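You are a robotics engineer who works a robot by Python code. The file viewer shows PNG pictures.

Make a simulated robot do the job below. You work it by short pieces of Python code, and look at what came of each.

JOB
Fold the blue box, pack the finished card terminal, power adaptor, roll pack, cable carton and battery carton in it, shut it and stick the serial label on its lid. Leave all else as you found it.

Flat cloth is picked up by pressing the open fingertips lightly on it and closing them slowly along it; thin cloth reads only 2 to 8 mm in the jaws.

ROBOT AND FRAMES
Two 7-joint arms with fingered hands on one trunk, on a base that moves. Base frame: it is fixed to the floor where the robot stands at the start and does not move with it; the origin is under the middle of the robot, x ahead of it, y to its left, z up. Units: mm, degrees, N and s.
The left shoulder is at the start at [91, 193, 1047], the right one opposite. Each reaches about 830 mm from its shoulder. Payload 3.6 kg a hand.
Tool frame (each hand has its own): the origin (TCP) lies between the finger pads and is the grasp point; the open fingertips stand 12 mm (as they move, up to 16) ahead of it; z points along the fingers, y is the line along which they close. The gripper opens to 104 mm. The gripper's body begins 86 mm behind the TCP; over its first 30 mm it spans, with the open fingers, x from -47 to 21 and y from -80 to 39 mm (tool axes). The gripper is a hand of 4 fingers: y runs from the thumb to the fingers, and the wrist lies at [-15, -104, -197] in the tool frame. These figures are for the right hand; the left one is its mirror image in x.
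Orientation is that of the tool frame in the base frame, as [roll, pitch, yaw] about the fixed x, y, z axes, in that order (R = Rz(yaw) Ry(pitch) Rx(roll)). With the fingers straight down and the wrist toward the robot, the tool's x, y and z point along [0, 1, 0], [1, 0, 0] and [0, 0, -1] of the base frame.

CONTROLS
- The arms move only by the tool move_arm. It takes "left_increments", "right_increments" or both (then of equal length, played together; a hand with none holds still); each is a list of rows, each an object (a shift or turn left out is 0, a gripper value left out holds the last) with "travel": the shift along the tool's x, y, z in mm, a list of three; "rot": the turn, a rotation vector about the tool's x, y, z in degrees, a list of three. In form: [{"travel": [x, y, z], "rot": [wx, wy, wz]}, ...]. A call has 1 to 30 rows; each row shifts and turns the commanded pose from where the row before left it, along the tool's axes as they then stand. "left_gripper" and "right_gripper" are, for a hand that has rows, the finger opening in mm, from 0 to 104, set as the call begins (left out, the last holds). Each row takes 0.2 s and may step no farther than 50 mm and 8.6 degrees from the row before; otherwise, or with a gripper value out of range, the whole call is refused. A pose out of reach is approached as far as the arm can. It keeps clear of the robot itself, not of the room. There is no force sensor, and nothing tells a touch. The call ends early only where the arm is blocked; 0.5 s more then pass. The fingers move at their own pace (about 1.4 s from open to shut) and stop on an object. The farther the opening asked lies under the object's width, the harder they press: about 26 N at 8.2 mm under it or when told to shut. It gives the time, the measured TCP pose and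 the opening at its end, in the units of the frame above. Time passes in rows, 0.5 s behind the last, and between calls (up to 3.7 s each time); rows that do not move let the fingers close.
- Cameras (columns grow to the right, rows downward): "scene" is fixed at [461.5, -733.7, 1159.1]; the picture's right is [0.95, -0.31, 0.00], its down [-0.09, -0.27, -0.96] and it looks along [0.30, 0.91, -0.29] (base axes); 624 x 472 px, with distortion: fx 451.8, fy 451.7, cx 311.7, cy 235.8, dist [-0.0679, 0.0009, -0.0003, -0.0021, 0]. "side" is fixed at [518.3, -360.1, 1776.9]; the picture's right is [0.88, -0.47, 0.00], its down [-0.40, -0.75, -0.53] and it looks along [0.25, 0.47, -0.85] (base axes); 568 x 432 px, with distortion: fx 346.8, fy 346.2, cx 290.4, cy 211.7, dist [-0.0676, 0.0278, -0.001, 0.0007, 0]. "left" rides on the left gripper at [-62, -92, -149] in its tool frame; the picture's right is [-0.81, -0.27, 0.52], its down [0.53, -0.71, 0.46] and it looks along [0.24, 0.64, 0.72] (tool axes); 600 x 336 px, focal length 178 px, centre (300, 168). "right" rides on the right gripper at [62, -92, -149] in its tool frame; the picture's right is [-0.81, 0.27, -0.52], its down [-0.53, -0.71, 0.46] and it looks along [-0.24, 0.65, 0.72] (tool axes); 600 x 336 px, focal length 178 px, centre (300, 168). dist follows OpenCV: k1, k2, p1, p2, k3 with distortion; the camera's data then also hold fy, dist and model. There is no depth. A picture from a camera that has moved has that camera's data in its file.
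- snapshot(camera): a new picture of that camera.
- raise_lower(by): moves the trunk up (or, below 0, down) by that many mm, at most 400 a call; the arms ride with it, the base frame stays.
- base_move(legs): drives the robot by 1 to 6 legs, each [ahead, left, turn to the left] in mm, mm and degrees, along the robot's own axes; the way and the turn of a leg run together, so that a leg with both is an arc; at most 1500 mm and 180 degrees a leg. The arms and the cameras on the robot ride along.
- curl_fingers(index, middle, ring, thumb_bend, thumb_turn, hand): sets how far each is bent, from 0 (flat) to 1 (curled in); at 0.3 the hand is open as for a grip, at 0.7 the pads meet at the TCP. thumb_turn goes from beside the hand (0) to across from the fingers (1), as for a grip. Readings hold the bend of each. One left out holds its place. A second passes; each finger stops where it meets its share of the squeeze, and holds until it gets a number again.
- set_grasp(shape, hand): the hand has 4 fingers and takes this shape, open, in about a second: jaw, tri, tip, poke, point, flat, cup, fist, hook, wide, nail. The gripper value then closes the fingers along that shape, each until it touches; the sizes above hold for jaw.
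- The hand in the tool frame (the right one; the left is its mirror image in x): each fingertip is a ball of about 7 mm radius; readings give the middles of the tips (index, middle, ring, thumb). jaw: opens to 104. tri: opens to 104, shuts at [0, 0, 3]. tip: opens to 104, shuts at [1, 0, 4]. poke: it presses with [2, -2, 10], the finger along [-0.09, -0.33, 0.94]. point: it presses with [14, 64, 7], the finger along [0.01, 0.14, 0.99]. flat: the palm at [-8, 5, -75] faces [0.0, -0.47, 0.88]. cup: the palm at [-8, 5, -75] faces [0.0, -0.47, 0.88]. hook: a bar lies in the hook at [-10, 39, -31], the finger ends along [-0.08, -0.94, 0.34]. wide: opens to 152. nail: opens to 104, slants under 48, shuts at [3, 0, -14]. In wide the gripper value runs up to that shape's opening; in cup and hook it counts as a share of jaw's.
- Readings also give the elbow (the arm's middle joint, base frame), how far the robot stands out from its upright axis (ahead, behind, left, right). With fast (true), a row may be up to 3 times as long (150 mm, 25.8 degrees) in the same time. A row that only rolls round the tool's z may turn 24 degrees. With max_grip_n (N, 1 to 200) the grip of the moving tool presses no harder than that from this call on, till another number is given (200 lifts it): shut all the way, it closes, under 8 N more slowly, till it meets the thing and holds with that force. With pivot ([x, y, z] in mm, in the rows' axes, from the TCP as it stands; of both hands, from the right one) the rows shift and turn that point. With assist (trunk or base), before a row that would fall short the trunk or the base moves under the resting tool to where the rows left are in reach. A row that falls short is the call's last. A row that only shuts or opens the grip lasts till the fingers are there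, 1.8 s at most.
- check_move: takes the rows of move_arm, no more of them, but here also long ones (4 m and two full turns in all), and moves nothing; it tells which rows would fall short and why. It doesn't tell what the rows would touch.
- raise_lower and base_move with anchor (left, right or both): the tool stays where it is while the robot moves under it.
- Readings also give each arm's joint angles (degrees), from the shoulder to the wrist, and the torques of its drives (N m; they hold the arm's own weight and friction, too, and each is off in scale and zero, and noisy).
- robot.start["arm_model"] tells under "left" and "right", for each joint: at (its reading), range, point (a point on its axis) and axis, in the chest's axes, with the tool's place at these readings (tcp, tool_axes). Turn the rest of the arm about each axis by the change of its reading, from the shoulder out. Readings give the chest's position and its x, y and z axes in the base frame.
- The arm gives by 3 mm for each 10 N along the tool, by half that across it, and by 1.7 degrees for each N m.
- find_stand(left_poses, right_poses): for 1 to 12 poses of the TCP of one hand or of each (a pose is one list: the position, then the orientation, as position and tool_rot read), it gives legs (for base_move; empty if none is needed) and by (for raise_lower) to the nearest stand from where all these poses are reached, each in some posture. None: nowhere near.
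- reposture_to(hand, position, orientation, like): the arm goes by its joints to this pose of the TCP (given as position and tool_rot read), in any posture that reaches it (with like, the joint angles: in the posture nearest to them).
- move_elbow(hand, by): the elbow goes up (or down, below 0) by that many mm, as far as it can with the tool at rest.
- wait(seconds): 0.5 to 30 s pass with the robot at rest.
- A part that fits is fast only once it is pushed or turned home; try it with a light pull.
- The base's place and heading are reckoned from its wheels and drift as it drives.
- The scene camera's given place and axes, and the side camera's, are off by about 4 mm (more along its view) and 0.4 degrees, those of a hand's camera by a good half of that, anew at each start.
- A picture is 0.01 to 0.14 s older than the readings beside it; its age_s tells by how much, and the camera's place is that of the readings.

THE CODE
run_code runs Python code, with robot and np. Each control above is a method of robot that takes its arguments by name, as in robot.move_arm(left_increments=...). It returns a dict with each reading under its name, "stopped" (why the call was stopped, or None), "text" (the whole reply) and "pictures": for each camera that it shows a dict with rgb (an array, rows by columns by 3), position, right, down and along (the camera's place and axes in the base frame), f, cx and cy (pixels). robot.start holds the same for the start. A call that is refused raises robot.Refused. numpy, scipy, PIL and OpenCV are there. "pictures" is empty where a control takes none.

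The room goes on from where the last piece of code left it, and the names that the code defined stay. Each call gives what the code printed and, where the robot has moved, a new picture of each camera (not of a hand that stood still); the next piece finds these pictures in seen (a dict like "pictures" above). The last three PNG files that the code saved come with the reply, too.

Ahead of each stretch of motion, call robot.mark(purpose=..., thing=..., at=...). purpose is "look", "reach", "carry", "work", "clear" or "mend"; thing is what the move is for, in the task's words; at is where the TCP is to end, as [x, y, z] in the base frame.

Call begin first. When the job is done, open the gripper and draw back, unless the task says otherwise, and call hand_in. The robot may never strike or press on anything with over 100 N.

Request:
begin()

```text
The code runs in /workdir/runs/start0.
clock: 0.0
left_position: [533.1, 233.9, 1033.4]
left_tool_rot: [179.9, 0.1, 90.1]
left_opening: 103.3
left_shape: jaw
left_bend: [0.3, 0.3, 0.3, 0.3, 0.97]
left_fingertips: [[-7.0, 57.3, 3.3], [10.8, 58.6, 4.5], [28.0, 59.7, -0.4], [0.1, -58.4, 1.8]]
left_joint angles: [110.6, 45.2, -30.9, 111.0, 61.6, -115.2, 40.9]
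left_joint torques: [13.84, 0.81, 6.17, 0.11, -0.15, 0.63, 0.31]
left_elbow: [319.1, 403.9, 1010.4]
right_position: [515.5, -247.5, 1081.9]
right_tool_rot: [180.0, 0.0, 90.0]
right_opening: 103.4
right_shape: jaw
right_bend: [0.3, 0.3, 0.3, 0.3, 0.97]
right_fingertips: [[6.0, 57.9, 3.6], [-10.9, 59.2, 3.8], [-27.6, 58.8, 0.8], [-0.1, -59.4, 2.0]]
right_joint angles: [123.3, 50.6, -38.7, 107.8, -108.6, 114.0, -137.7]
right_joint torques: [11.28, 0.47, 5.14, -1.46, -0.56, -0.72, 0.03]
right_elbow: [302.1, -421.1, 1062.5]
trunk travel left (down, up): [-275.0, 261.0]
robot x, y, heading: [-1.8, 4.4, 0.1]
stands out: [609.0, 288.0, 482.0, 501.0]
chest position: [75.1, -0.5, 1058.2]
chest axes: [[0.8142, 0.0, -0.5806], [0.0, 1.0, 0.0], [0.5806, 0.0, 0.8142]]
at 0 s; pictures: scene, right, left, side
```

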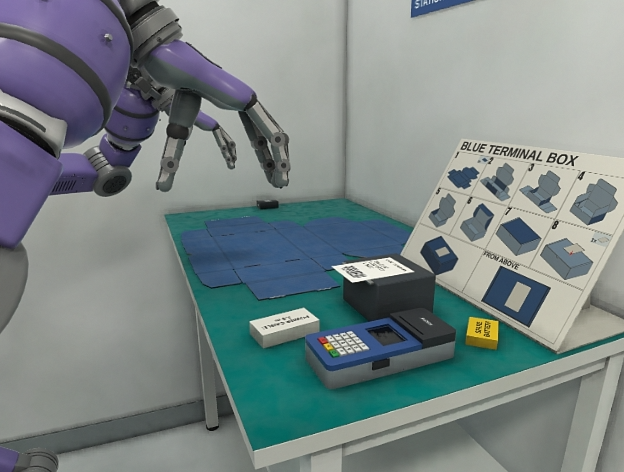

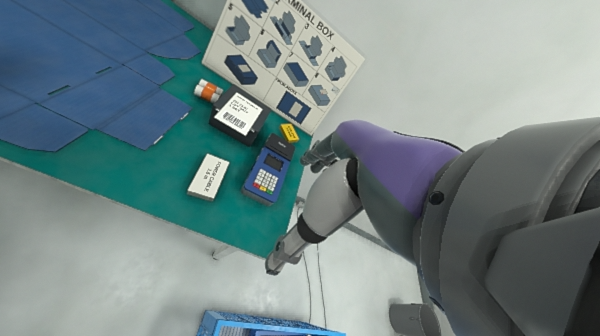

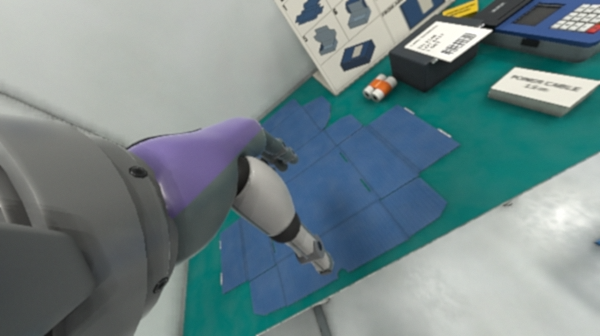

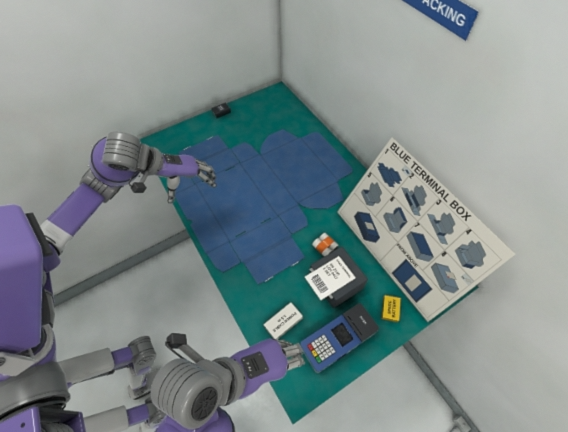

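```python
import numpy as np, cv2, os, json
from PIL import Image
print(robot.start.keys())
P0=robot.start['pictures']
for k,v in P0.items():
    print(k,{a:(b if a!='rgb' else b.shape) for a,b in v.items()})
print(robot.start['arm_model'])
def crop(img,x0,y0,x1,y1,s,name):
    im=Image.fromarray(np.asarray(img,dtype=np.uint8)).crop((x0,y0,x1,y1))
    im=im.resize((int((x1-x0)*s),int((y1-y0)*s)),Image.LANCZOS); im.save(name)
crop(P0['scene']['rgb'],390,130,624,360,5,'a.png')
crop(P0['side']['rgb'],130,70,380,310,5,'b.png')
crop(P0['scene']['rgb'],150,180,520,420,4,'c.png')
print(os.listdir('.'))
```

```text
dict_keys(['stopped', 'text', 'clock', 'left_position', 'left_tool_rot', 'left_opening', 'left_shape', 'left_bend', 'left_fingertips', 'left_joint angles', 'left_joint torques', 'left_elbow', 'right_position', 'right_tool_rot', 'right_opening', 'right_shape', 'right_bend', 'right_fingertips', 'right_joint angles', 'right_joint torques', 'right_elbow', 'trunk travel left (down, up)', 'robot x, y, heading', 'stands out', 'chest position', 'chest axes', 'pictures', 'arm_model'])
scene {'position': array([ 461.5, -733.7, 1159.1]), 'right': array([ 0.9501, -0.3119,  0.    ]), 'down': array([-0.0898, -0.2734, -0.9577]), 'along': array([ 0.2987,  0.9099, -0.2878]), 'f': 451.8, 'cx': 311.7, 'cy': 235.8, 'fy': 451.7, 'dist': array([-0.0679,  0.0009, -0.0003, -0.0021,  0.    ]), 'model': 'radial', 'age_s': 0.025, 'rgb': (472, 624, 3)}
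right {'position': array([ 423. , -185.8, 1230.3]), 'right': array([ 0.275 , -0.8099,  0.5182]), 'down': array([-0.7131, -0.5333, -0.455 ]), 'along': array([ 0.6448, -0.2444, -0.7242]), 'f': 178.5, 'cx': 300.0, 'cy': 168.0, 'age_s': 0.041, 'rgb': (336, 600, 3)}
left {'position': array([ 441.6,  172.5, 1182.5]), 'right': array([-0.2727, -0.811 , -0.5175]), 'down': array([-0.714 ,  0.5312, -0.4562]), 'along': array([ 0.6448,  0.2451, -0.724 ]), 'f': 178.5, 'cx': 300.0, 'cy': 168.0, 'age_s': 0.043, 'rgb': (336, 600, 3)}
side {'position': array([ 518.3, -360.1, 1776.9]), 'right': array([ 0.884 , -0.4674,  0.    ]), 'down': array([-0.3963, -0.7495, -0.5302]), 'along': array([ 0.2478,  0.4687, -0.8479]), 'f': 346.8, 'cx': 290.4, 'cy': 211.7, 'fy': 346.2, 'dist': array([-0.0676,  0.0278, -0.001 ,  0.0007,  0.    ]), 'model': 'radial', 'age_s': 0.017, 'rgb': (432, 568, 3)}
{'left': {'at': [110.61, 45.19, -30.91, 111.0, 61.57, -115.17, 40.89], 'range': [[-66.0, 170.0], [-23.0, 147.0], [-147.0, 147.0], [2.0, 144.0], [-164.0, 164.0], [-115.0, 115.0], [-172.0, 172.0]], 'point': [[20.0, 124.6, 0.0], [20.0, 192.6, 0.0], [81.7, 259.0, 23.2], [226.9, 403.4, 104.5], [226.9, 364.4, 193.0], [187.8, 248.4, 345.8], [240.2, 248.4, 329.3]], 'axis': [[0.0, -1.0, 0.0], [-0.3519, 0.0, 0.936], [-0.6596, -0.7095, -0.248], [0.7506, -0.6046, -0.2666], [0.1997, 0.5922, -0.7806], [-0.1966, -0.7563, -0.624], [-0.9537, -0.0002, 0.3007]], 'slides': [False, False, False, False, False, False, False], 'tcp': [387.4, 233.4, 245.9], 'tool_axes': [[-0.0003, 1.0, -0.0003], [0.8141, 0.0004, 0.5807], [0.5807, -0.0001, -0.8141]]}, 'right': {'at': [123.31, 50.56, -38.73, 107.8, -108.58, 114.05, -137.71], 'range': [[-66.0, 170.0], [-23.0, 147.0], [-147.0, 147.0], [2.0, 144.0], [-164.0, 164.0], [-115.0, 115.0], [-172.0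, 172.0]], 'point': [[20.0, -124.6, 0.0], [20.0, -192.6, 0.0], [69.7, -264.9, 32.7], [184.9, -422.0, 135.6], [182.3, -383.2, 224.1], [146.0, -262.9, 374.3], [198.4, -262.9, 357.7]], 'axis': [[0.0, -1.0, 0.0], [0.5491, 0.0, -0.8357], [0.5309, -0.7723, 0.3488], [-0.8471, -0.4955, 0.1921], [-0.1857, 0.6146, 0.7667], [-0.2021, 0.7397, -0.6419], [0.9538, -0.0001, -0.3004]], 'slides': [False, False, False, False, False, False, False], 'tcp': [345.6, -247.9, 274.4], 'tool_axes': [[0.0, 1.0, -0.0002], [0.814, 0.0001, 0.5809], [0.5809, -0.0002, -0.814]]}}
['now.json', '.link', '.new', 'a.png', '.mark', 'c.png', '.shown', 'printed.txt', 'pics', 'b.png']
at 0 s; pictures: a.png, b.png, c.png
```

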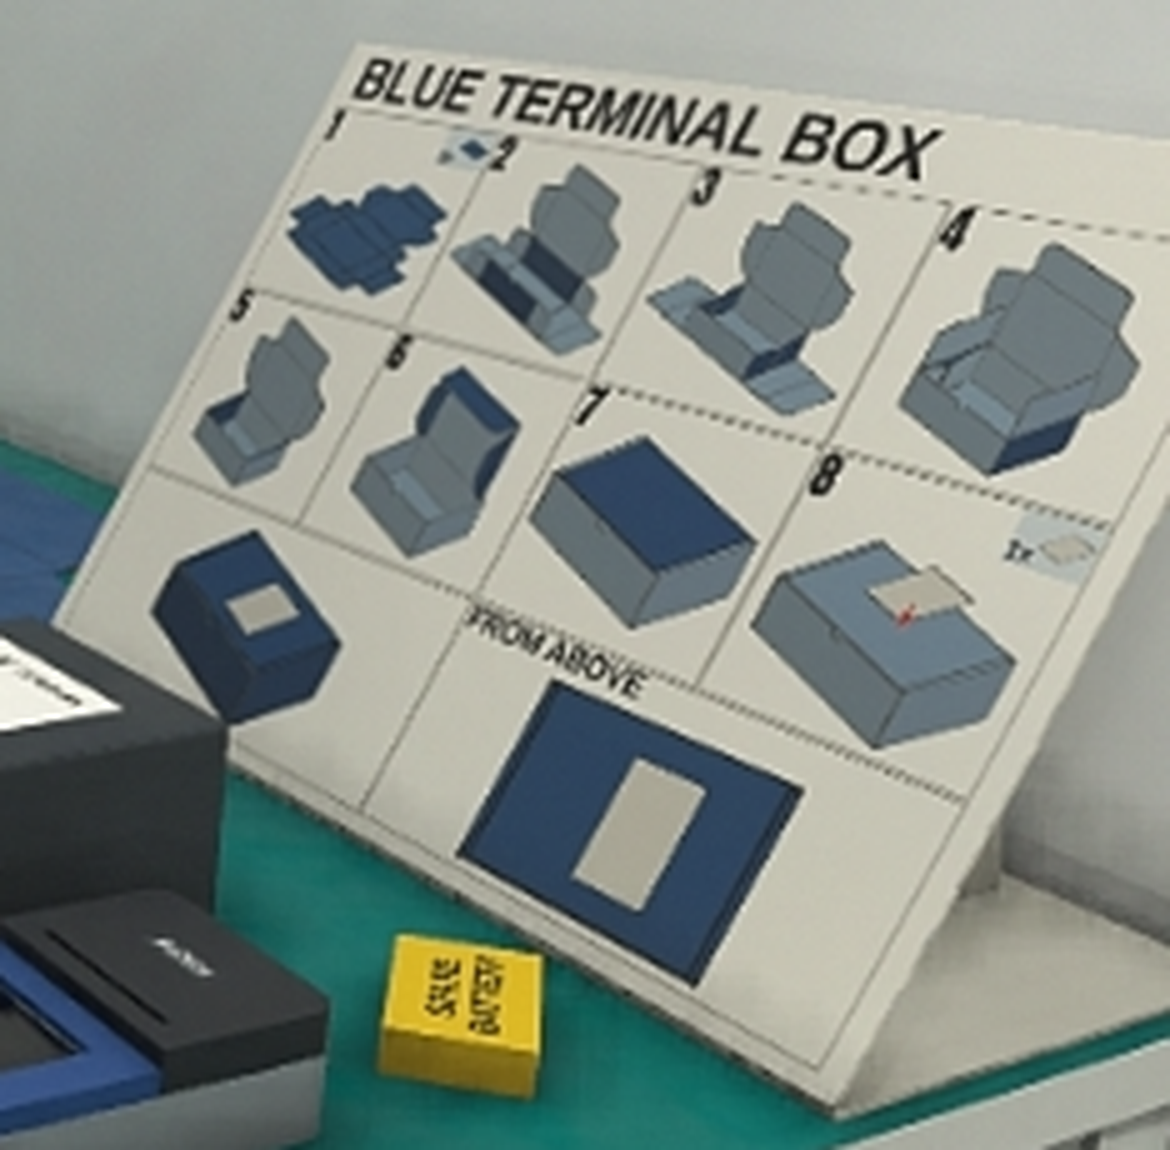

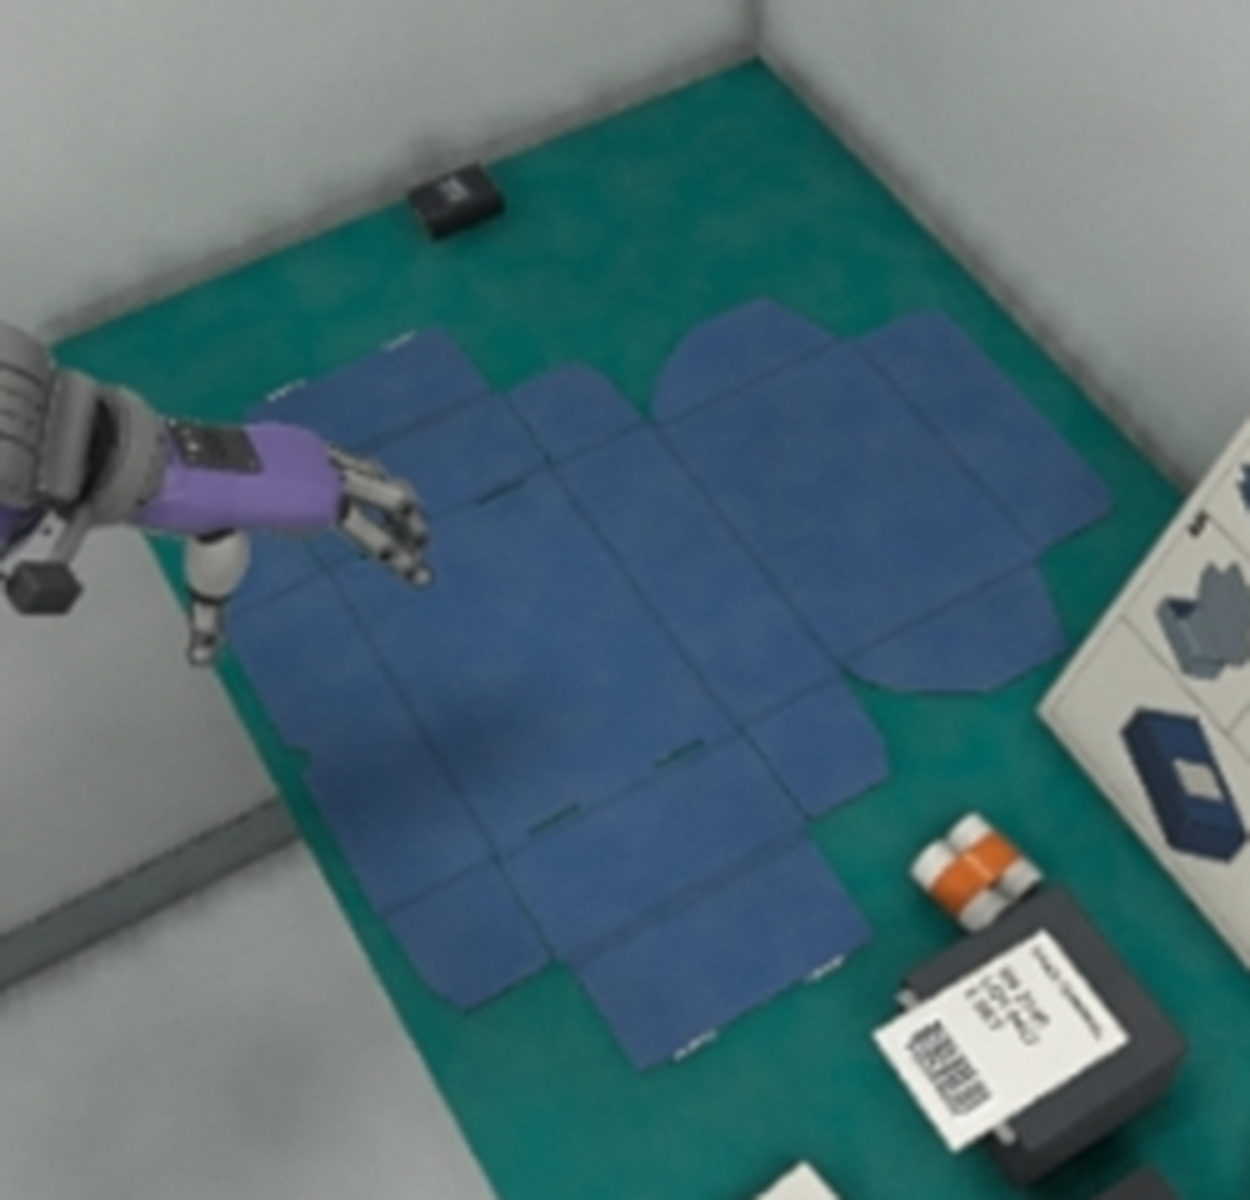

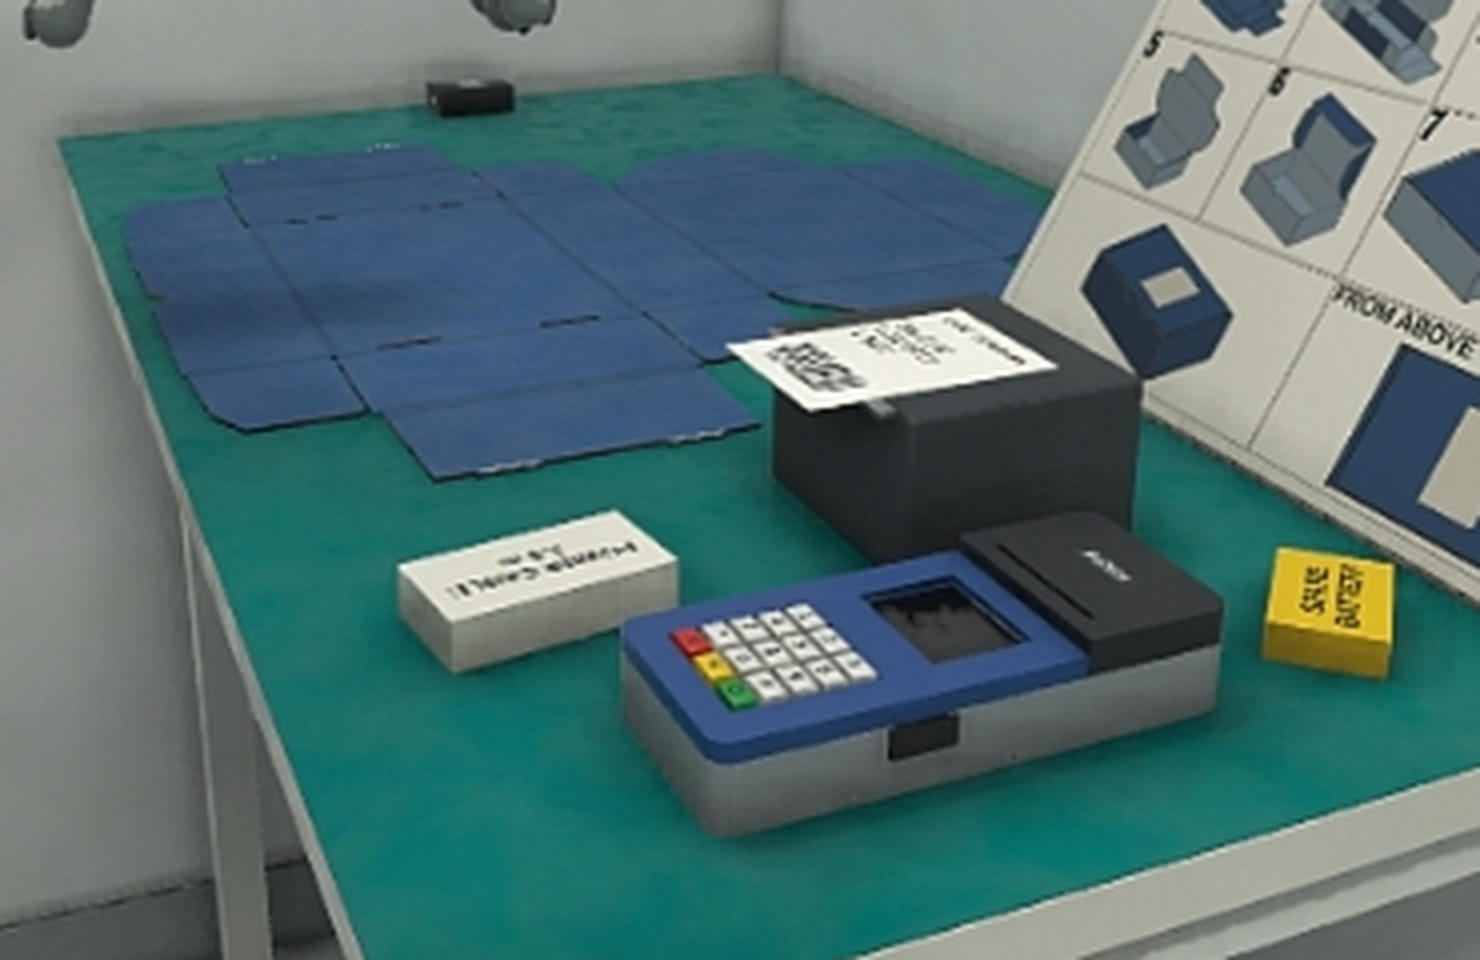

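```python
from scipy.spatial.transform import Rotation as Rot
import time
def camK(c):
    return np.array([[c['f'],0,c['cx']],[0,c.get('fy',c['f']),c['cy']],[0,0,1.]]), np.array(c.get('dist',np.zeros(5)),float)
def camR(c): return np.array([c['right'],c['down'],c['along']],float)
def ray(c,uv):
    K,d=camK(c)
    n=cv2.undistortPoints(np.array(uv,float).reshape(-1,1,2),K,d).reshape(-1,2)
    v=np.c_[n,np.ones(len(n))]@camR(c)
    v/=np.linalg.norm(v,axis=1)[:,None]
    return v if np.ndim(uv)>1 else v[0]
def proj(c,P):
    K,d=camK(c); P=np.array(P,float); sh=P.shape
    X=(P.reshape(-1,3)-np.array(c['position']))@camR(c).T
    uv,_=cv2.projectPoints(X.reshape(-1,1,3),np.zeros(3),np.zeros(3),K,d)
    uv=uv.reshape(-1,2); uv[X[:,2]<5]=np.nan
    return uv.reshape(sh[:-1]+(2,))
def onz(c,uv,z):
    v=ray(c,uv); p=np.array(c['position'])
    t=(z-p[2])/v[...,2]
    return p+v*np.array(t)[...,None]
def tri(obs):
    A=np.zeros((3,3));b=np.zeros(3)
    for c,uv in obs:
        v=ray(c,uv);M=np.eye(3)-np.outer(v,v);A+=M;b+=M@np.array(c['position'])
    p=np.linalg.solve(A,b)
    return p,[float(np.round(np.linalg.norm(proj(c,p)-uv),1)) for c,uv in obs]
np.set_printoptions(precision=1,suppress=True,linewidth=160)
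def sb(x,y): return (130+x/5-.5,70+y/5-.5)
def sc(x,y): return (150+x/4-.5,180+y/4-.5)
S,D=P0['scene'],P0['side']
for nm,a,b in [('inner R front',(640,1072),(436,479)),('inner R back',(872,938),(760,424)),('base FR',(497,857),(335,357)),('base BR',(742,733),(642,312)),('inner L back',(440,327),(430,145)),('tabcorner',(758,58),(778,73)),('table FL',(50,348),(58,140)),('base BL',(552,463),(500,197)),('earFR',(465,1012),(247,431))]:
    print(nm,*tri([(D,sb(*a)),(S,sc(*b))]))
def ortho(c,z,x0,x1,y0,y1,s=2):
    # image up = +x, left = +y
    xs=np.arange(x1,x0,-1/s); ys=np.arange(y1,y0,-1/s)
    X,Y=np.meshgrid(xs,ys,indexing='ij')
    uv=proj(c,np.stack([X,Y,np.full_like(X,z)],-1)).astype(np.float32)
    uv=np.nan_to_num(uv,nan=-10)
    return cv2.remap(np.asarray(c['rgb'],np.uint8),uv[...,0],uv[...,1],cv2.INTER_CUBIC)
```

```text
inner R front [599.9  -4.8 820. ] [0.4, 0.7]
inner R back [759.2   6.4 820.9] [0.3, 0.5]
base FR [580.8 163.7 819.1] [0.4, 0.7]
base BR [754.2 171.3 822.7] [0.1, 0.2]
inner L back [718.9 605.8 817. ] [1.1, 1.4]
tabcorner [1079.7  780.2  814.8] [0.9, 1.0]
table FL [444.8 734.5 812.4] [0.9, 1.1]
base BL [737.5 440.4 818.3] [0.3, 0.4]
earFR [524.9  76.9 819.6] [0.7, 1.1]
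at 0 s; pictures: none, as the robot has not moved
```

```python
def grid(img,x0,x1,y0,y1,s,step=50):
    img=img.copy()
    for x in range(int(np.ceil(x0/step)*step),int(x1),step):
        r=int((x1-x)*s); cv2.line(img,(0,r),(12,r),(255,255,0),1); cv2.putText(img,str(x),(14,r+4),0,0.4,(255,255,0),1)
        for y in range(int(np.ceil(y0/step)*step),int(y1),step):
            cc=int((y1-y)*s); cv2.circle(img,(cc,r),1,(255,255,0),-1)
    for y in range(int(np.ceil(y0/step)*step),int(y1),step):
        cc=int((y1-y)*s); cv2.line(img,(cc,0),(cc,12),(255,255,0),1); cv2.putText(img,str(y),(cc-12,24),0,0.4,(255,255,0),1)
    return img
def sortho(c,z,box,s,name,gain=1.0):
    im=ortho(c,z,*box,s); im=np.clip(im.astype(float)*gain,0,255).astype(np.uint8)
    Image.fromarray(grid(im,*box,s)).save(name)
sortho(D,820,(430,1130,-60,800),1.8,'a.png',1.5)
sortho(P0['right'],820,(430,1130,-450,450),1.6,'b.png',1.5)
sortho(P0['left'],820,(430,1130,-60,800),1.8,'c.png',1.5)
```

```text
at 0 s; pictures: a.png, b.png, c.png
```

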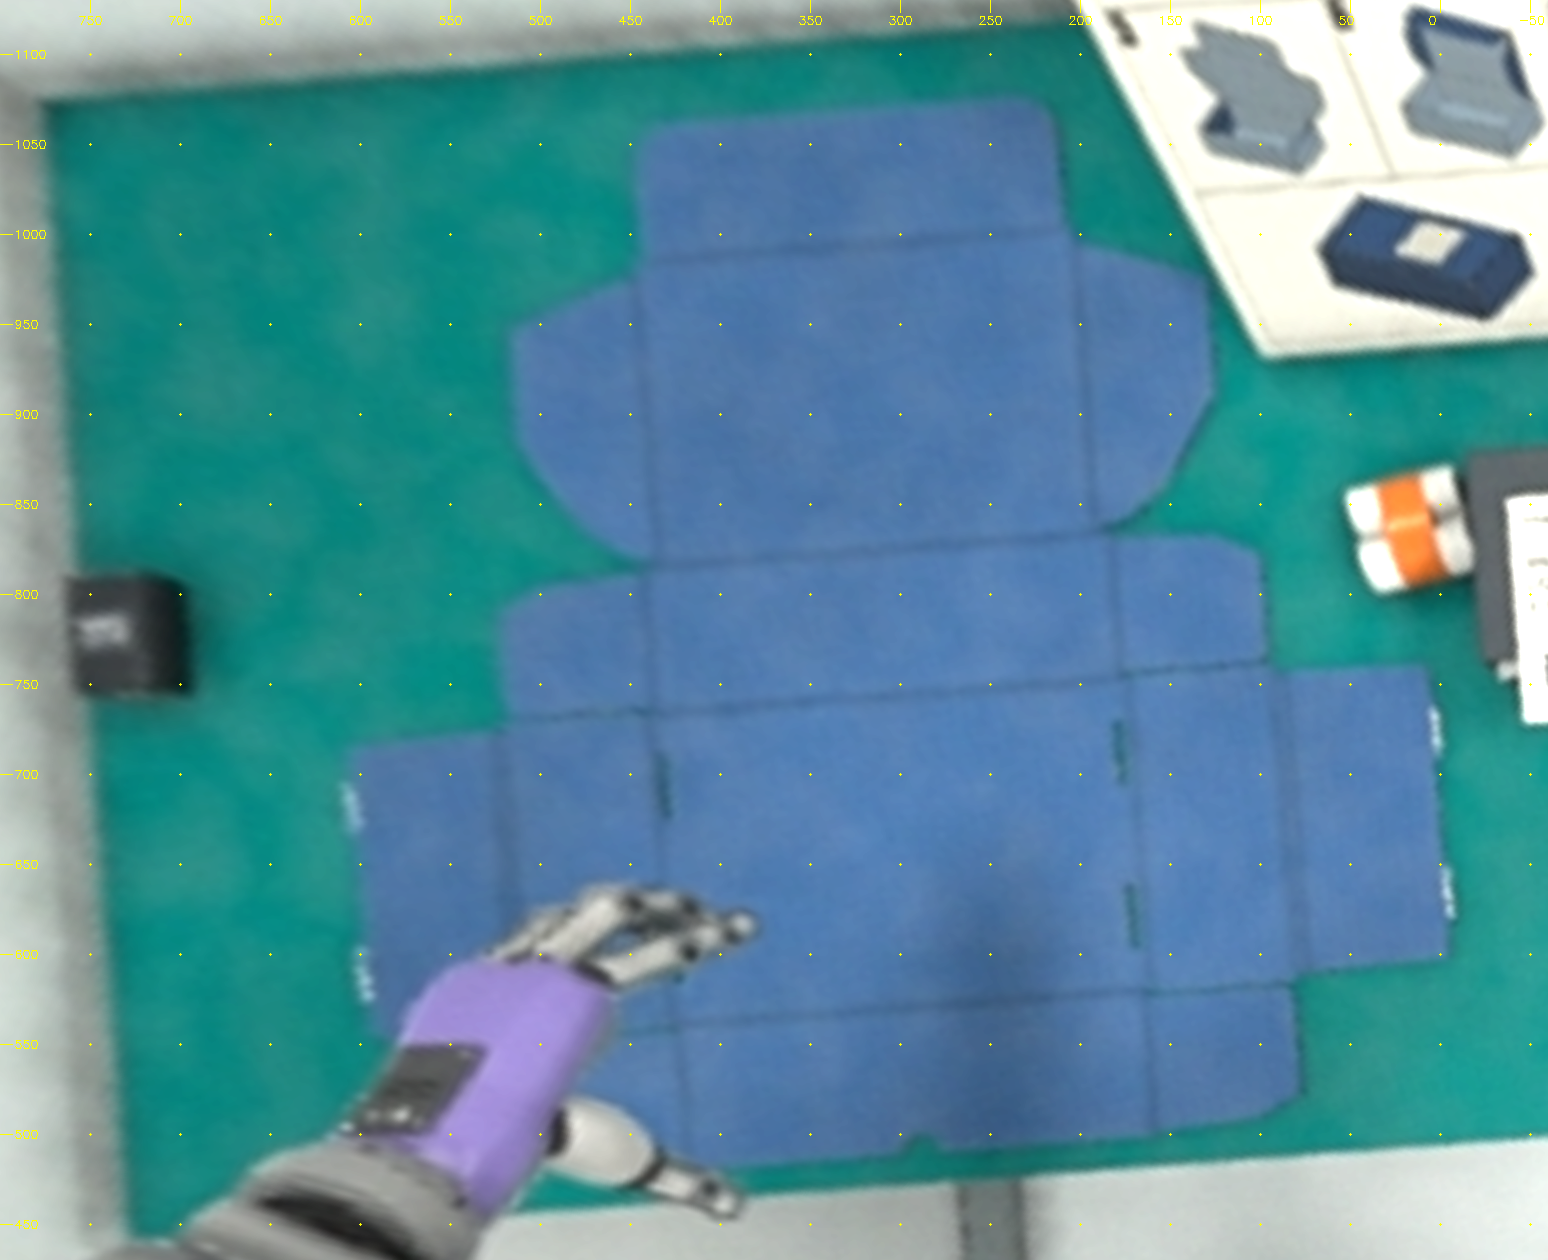

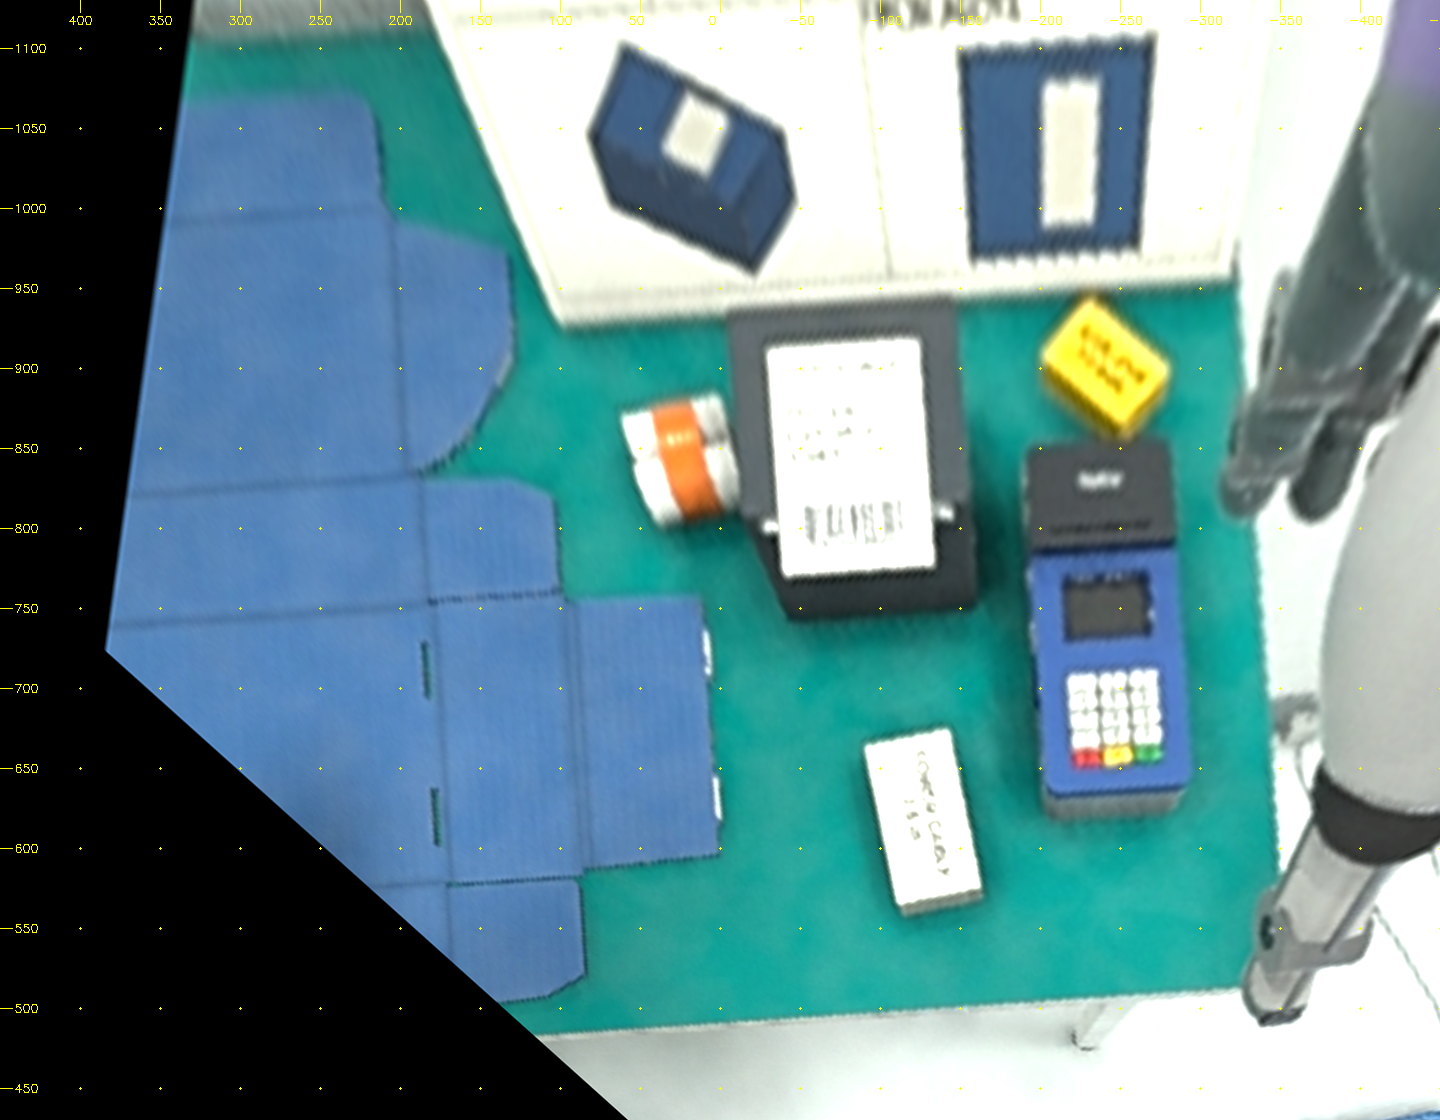

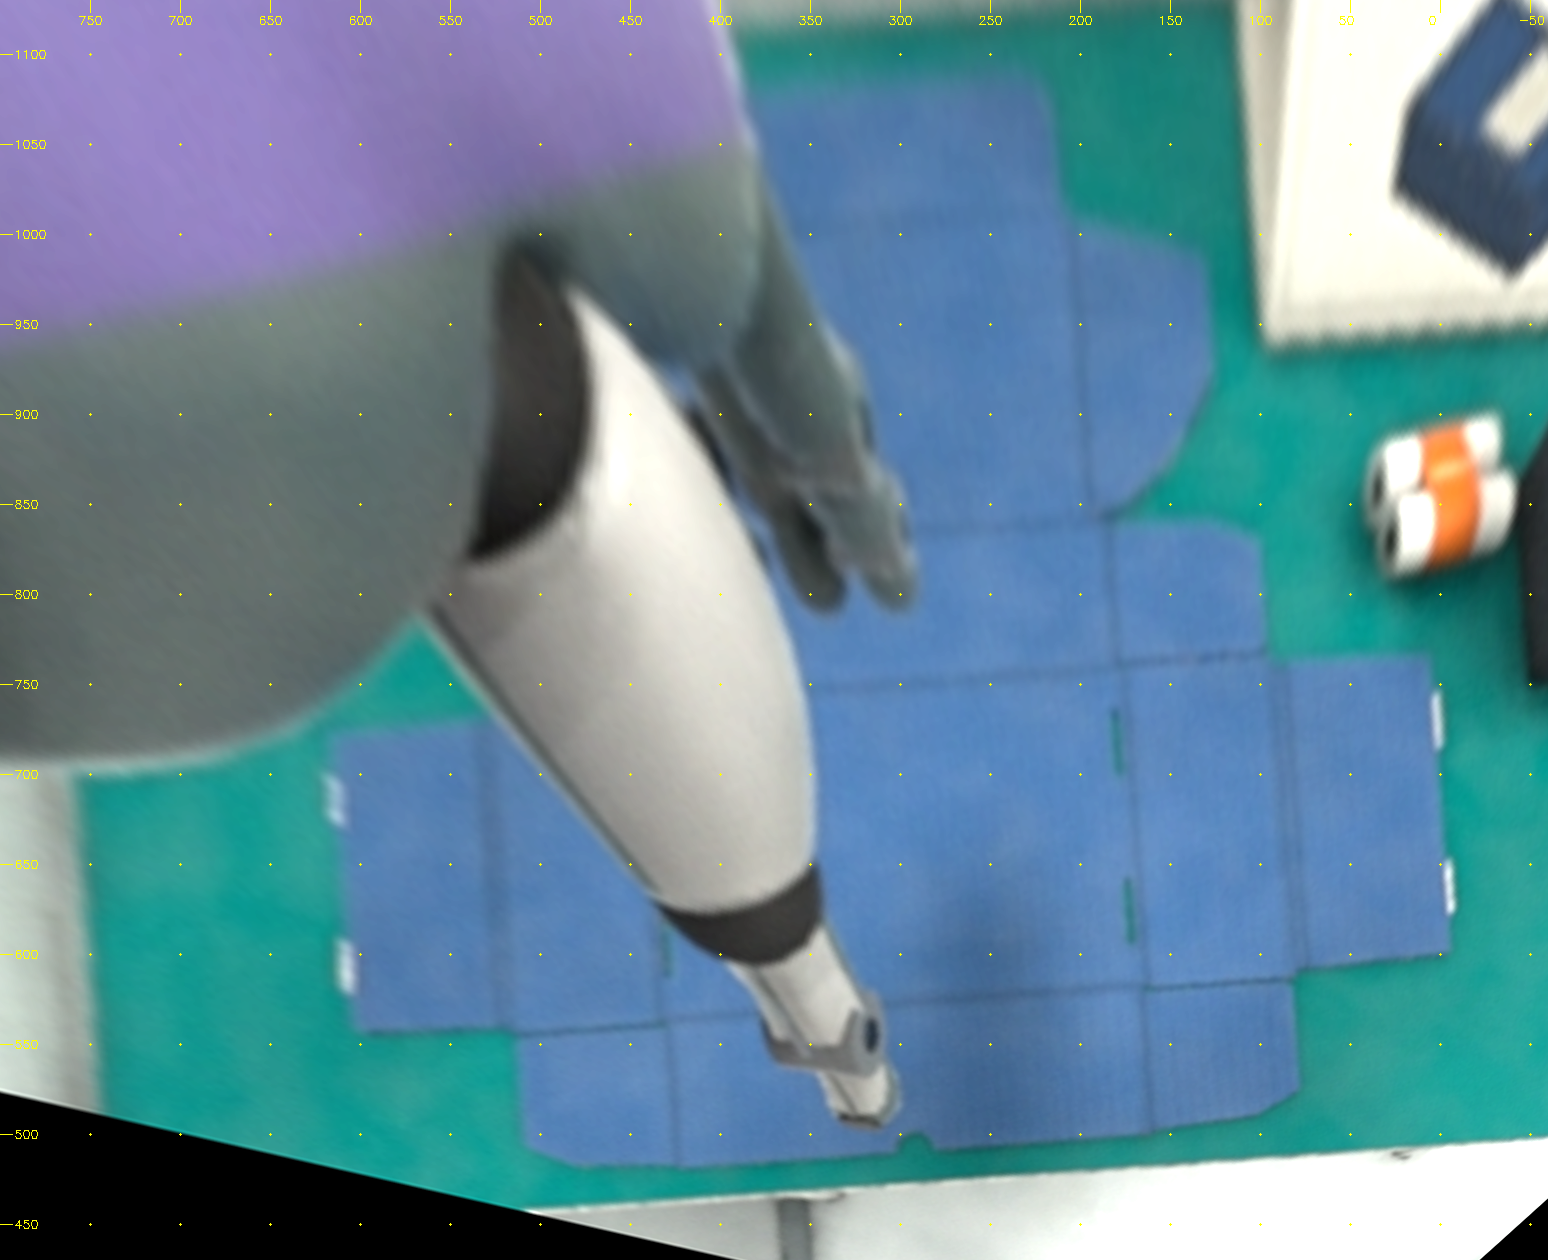

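```python
sortho(S,820,(430,1130,-60,800),1.8,'a.png',1.5)
crop(P0['scene']['rgb'],140,20,320,200,7,'b.png')
crop(P0['scene']['rgb'],185,250,365,310,9,'c.png')
```

```text
at 0 s; pictures: a.png, b.png, c.png
```

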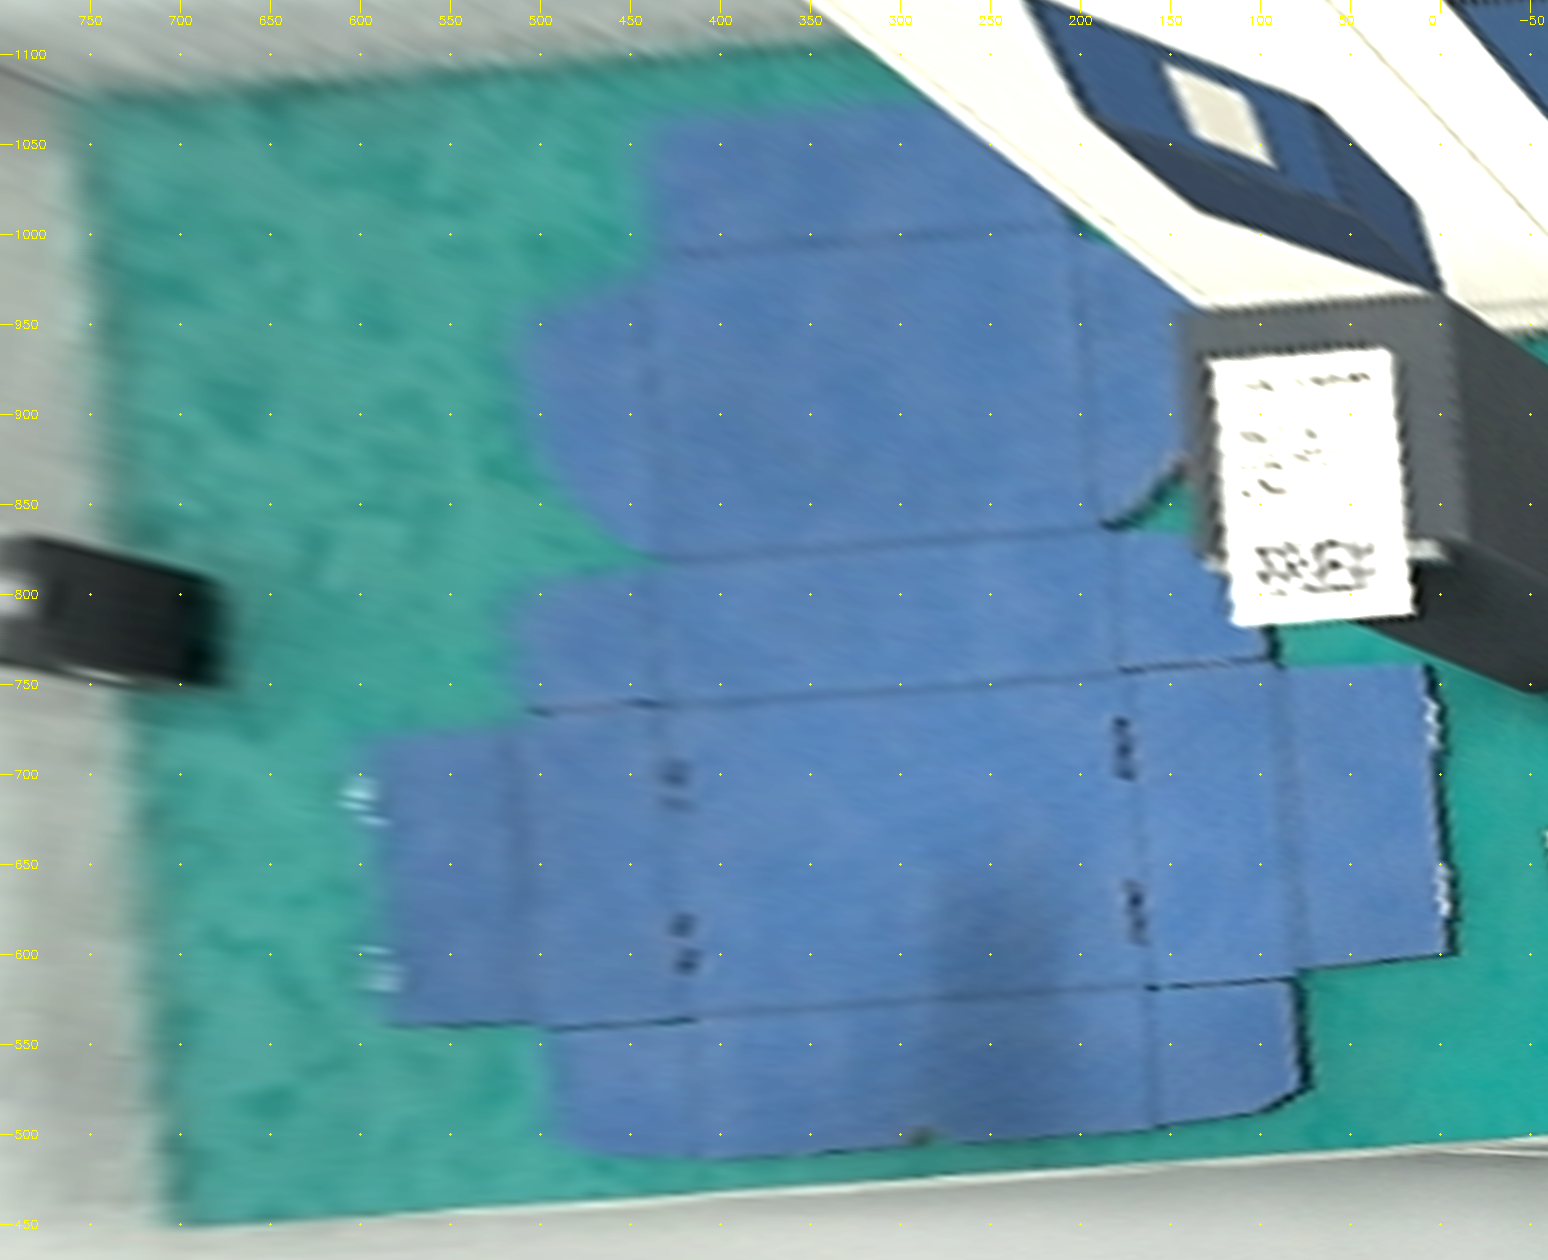

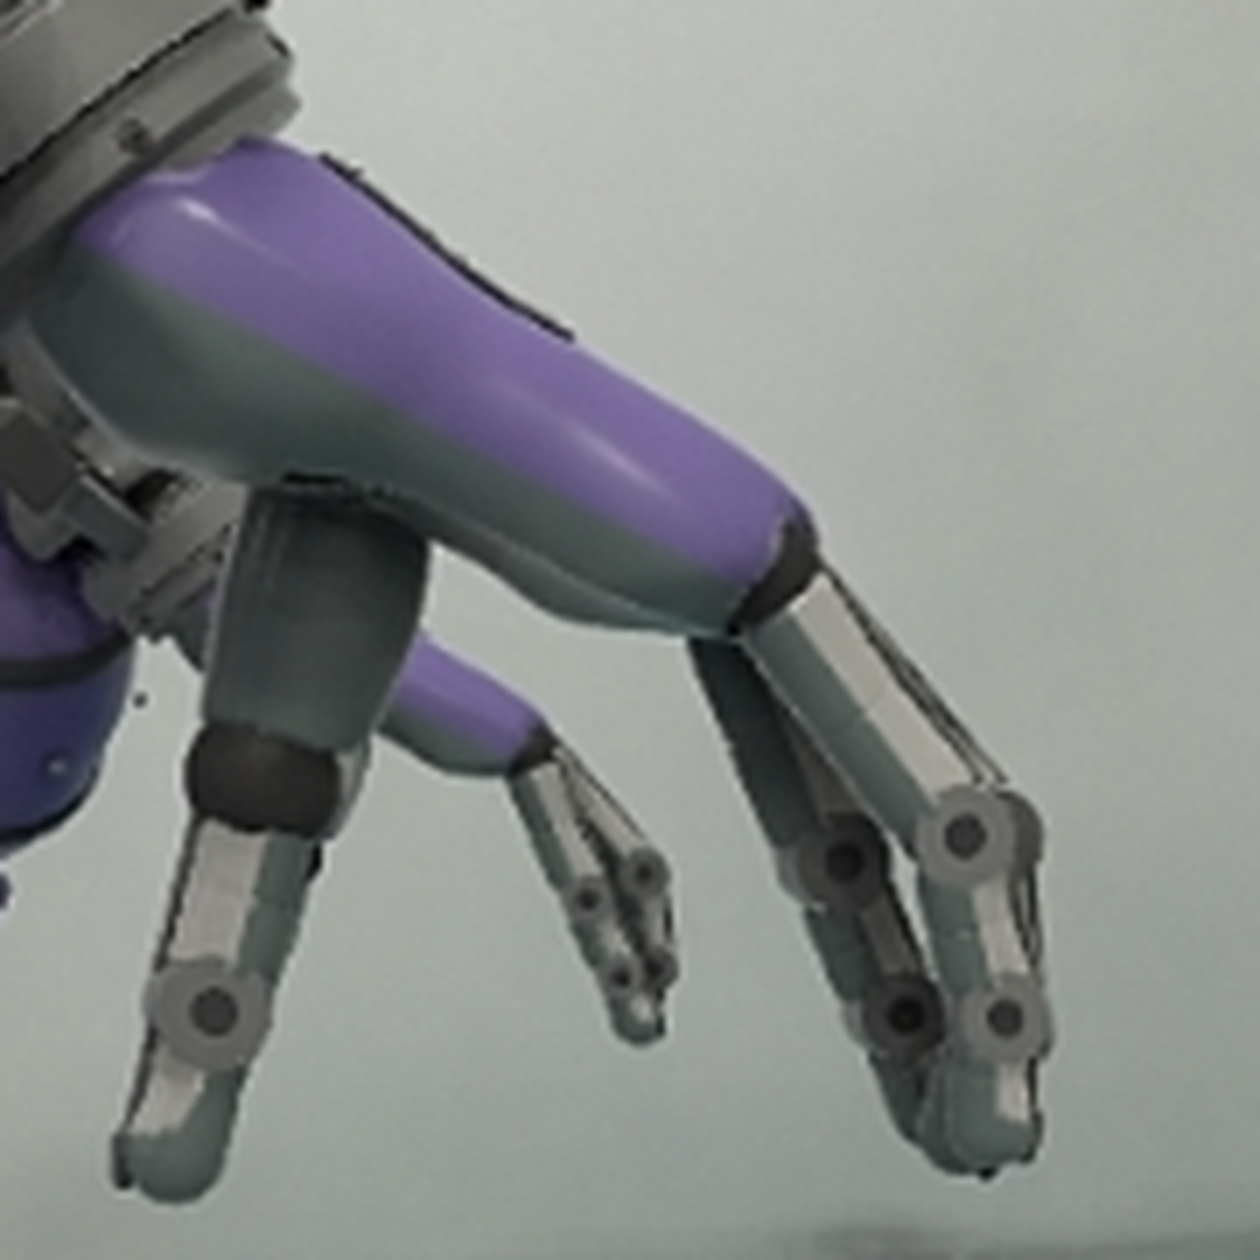

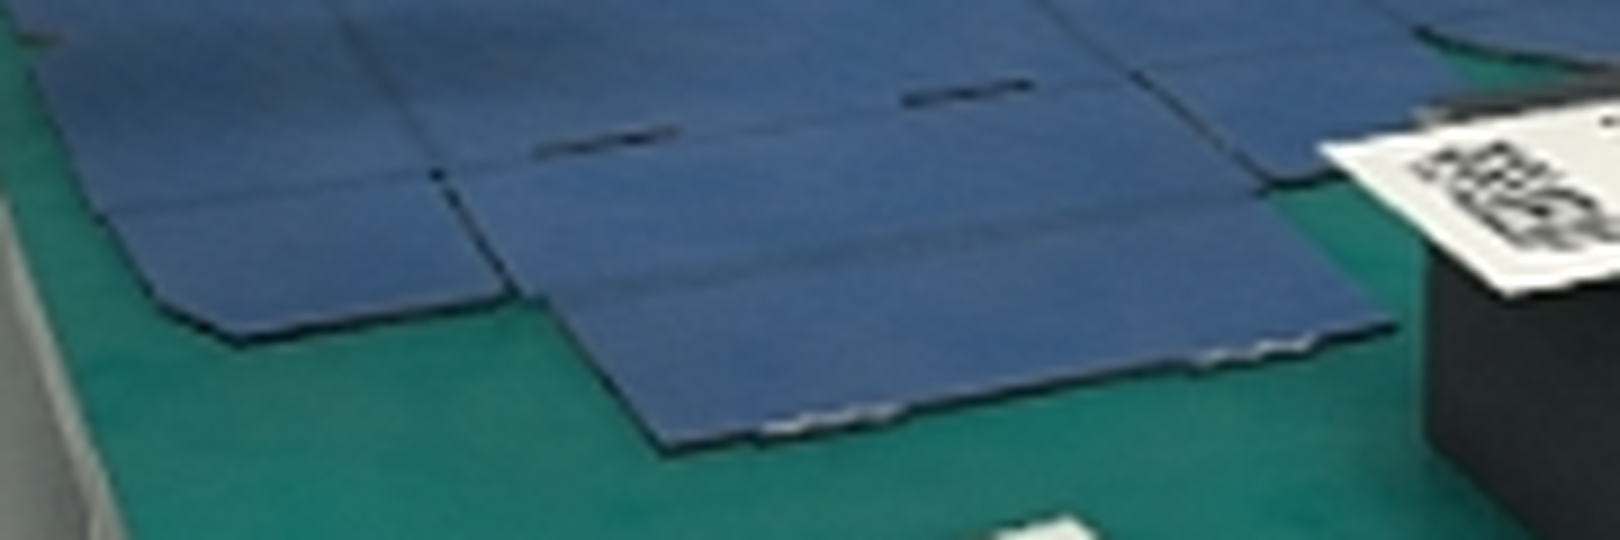

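```python
from scipy.optimize import least_squares
def o2p(c,col,row,s,x1,y1,z=820): 
    return proj(c,[x1-row/s,y1-col/s,z])
obs={'side':dict(FR=(1143,991),BR=(1121,676),WT=(1110,533),TK=(1064,228),IRF=(1449,955),IRB=(1426,668),SRB=(1120,752),SRF=(1133,916),SLB=(664,787),TLB=(352,808),TLF=(365,975),TRB=(1435,731),TRF=(1448,893),N=(920,1134),WC=(1203,278)),
'right':dict(FR=(446,883),BR=(428,602),WT=(420,473),TK=(385,211),IRF=(720,855),IRB=(701,597),SRB=(426,670),SRF=(436,817),TRB=(707,653),TRF=(717,798),WC=(507,254)),
'left':dict(FR=(1143,987),BR=(1120,663),WT=(1110,519),IRF=(1451,951),IRB=(1429,655),SRB=(1117,741),SRF=(1130,911),TRB=(1437,720),TRF=(1450,886),TLB=(335,799),TLF=(346,967),N=(915,1133),WC=(1203,255)),
'scene':dict(FR=(1146,988),BR=(1119,671),IRF=(1449,955),IRB=(1424,666),SRB=(1123,749),SRF=(1136,913),SLB=(676,785),SLF=(683,945),TLB=(358,800),TLF=(378,970),TRB=(1431,725),TRF=(1443,890),N=(922,1131))}
OB=[]
for k,d in obs.items():
    for n,(c_,r_) in d.items():
        OB.append((k,n,o2p(P0[k],c_,r_,1.6 if k=='right' else 1.8,1130,450 if k=='right' else 800)))
def Rm(rpy): return Rot.from_euler('xyz',rpy,degrees=True).as_matrix()
st=robot.start
def tipsW(r,h): return np.array(r[h+'_position'])+np.array(r[h+'_fingertips'])@Rm(r[h+'_tool_rot']).T
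def overlay(c,pts,box,s,name,lines=(),gain=1.0):
    x0,y0,x1,y1=box
    im=np.array(Image.fromarray(np.asarray(c['rgb'],np.uint8)).crop(box).resize((int((x1-x0)*s),int((y1-y0)*s)),Image.LANCZOS))
    im=np.clip(im*float(gain),0,255).astype(np.uint8)
    f=lambda P:(proj(c,P)+.5-[x0,y0])*s
    for p in pts:
        r=0
        if len(p)==4: r=p[3]; p=p[:3]
        q=f(p)
        if np.isnan(q).any(): continue
        rr=max(2,int(r*c['f']/np.dot(np.array(p)-c['position'],c['along'])*s))
        cv2.circle(im,(int(q[0]),int(q[1])),rr,(255,0,0),1,cv2.LINE_AA)
    for L in lines:
        L=np.array(L,float); LL=np.concatenate([np.linspace(L[i],L[i+1],6) for i in range(len(L)-1)])
        q=f(LL); q=q[~np.isnan(q).any(1)]
        if len(q)>1: cv2.polylines(im,[np.round(np.clip(q,-1e4,1e4)*16).astype(np.int32)],False,(255,255,0),1,cv2.LINE_AA,4)
    if name: Image.fromarray(im).save(name)
    return im
T=[list(p)+[7] for h in('left','right') for p in tipsW(st,h)]
a=overlay(S,T,(140,110,320,200),8,'a.png')
a=overlay(D,T,(150,150,230,215),8,None); b=overlay(D,T,(250,320,330,385),8,None); Image.fromarray(np.hstack([a,b])).save('b.png')
a=overlay(P0['right'],T,(240,120,360,290),6,None); b=overlay(P0['left'],T,(240,120,360,290),6,None); Image.fromarray(np.hstack([a,b])).save('c.png')
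```

```text
at 0 s; pictures: a.png, b.png, c.png
```

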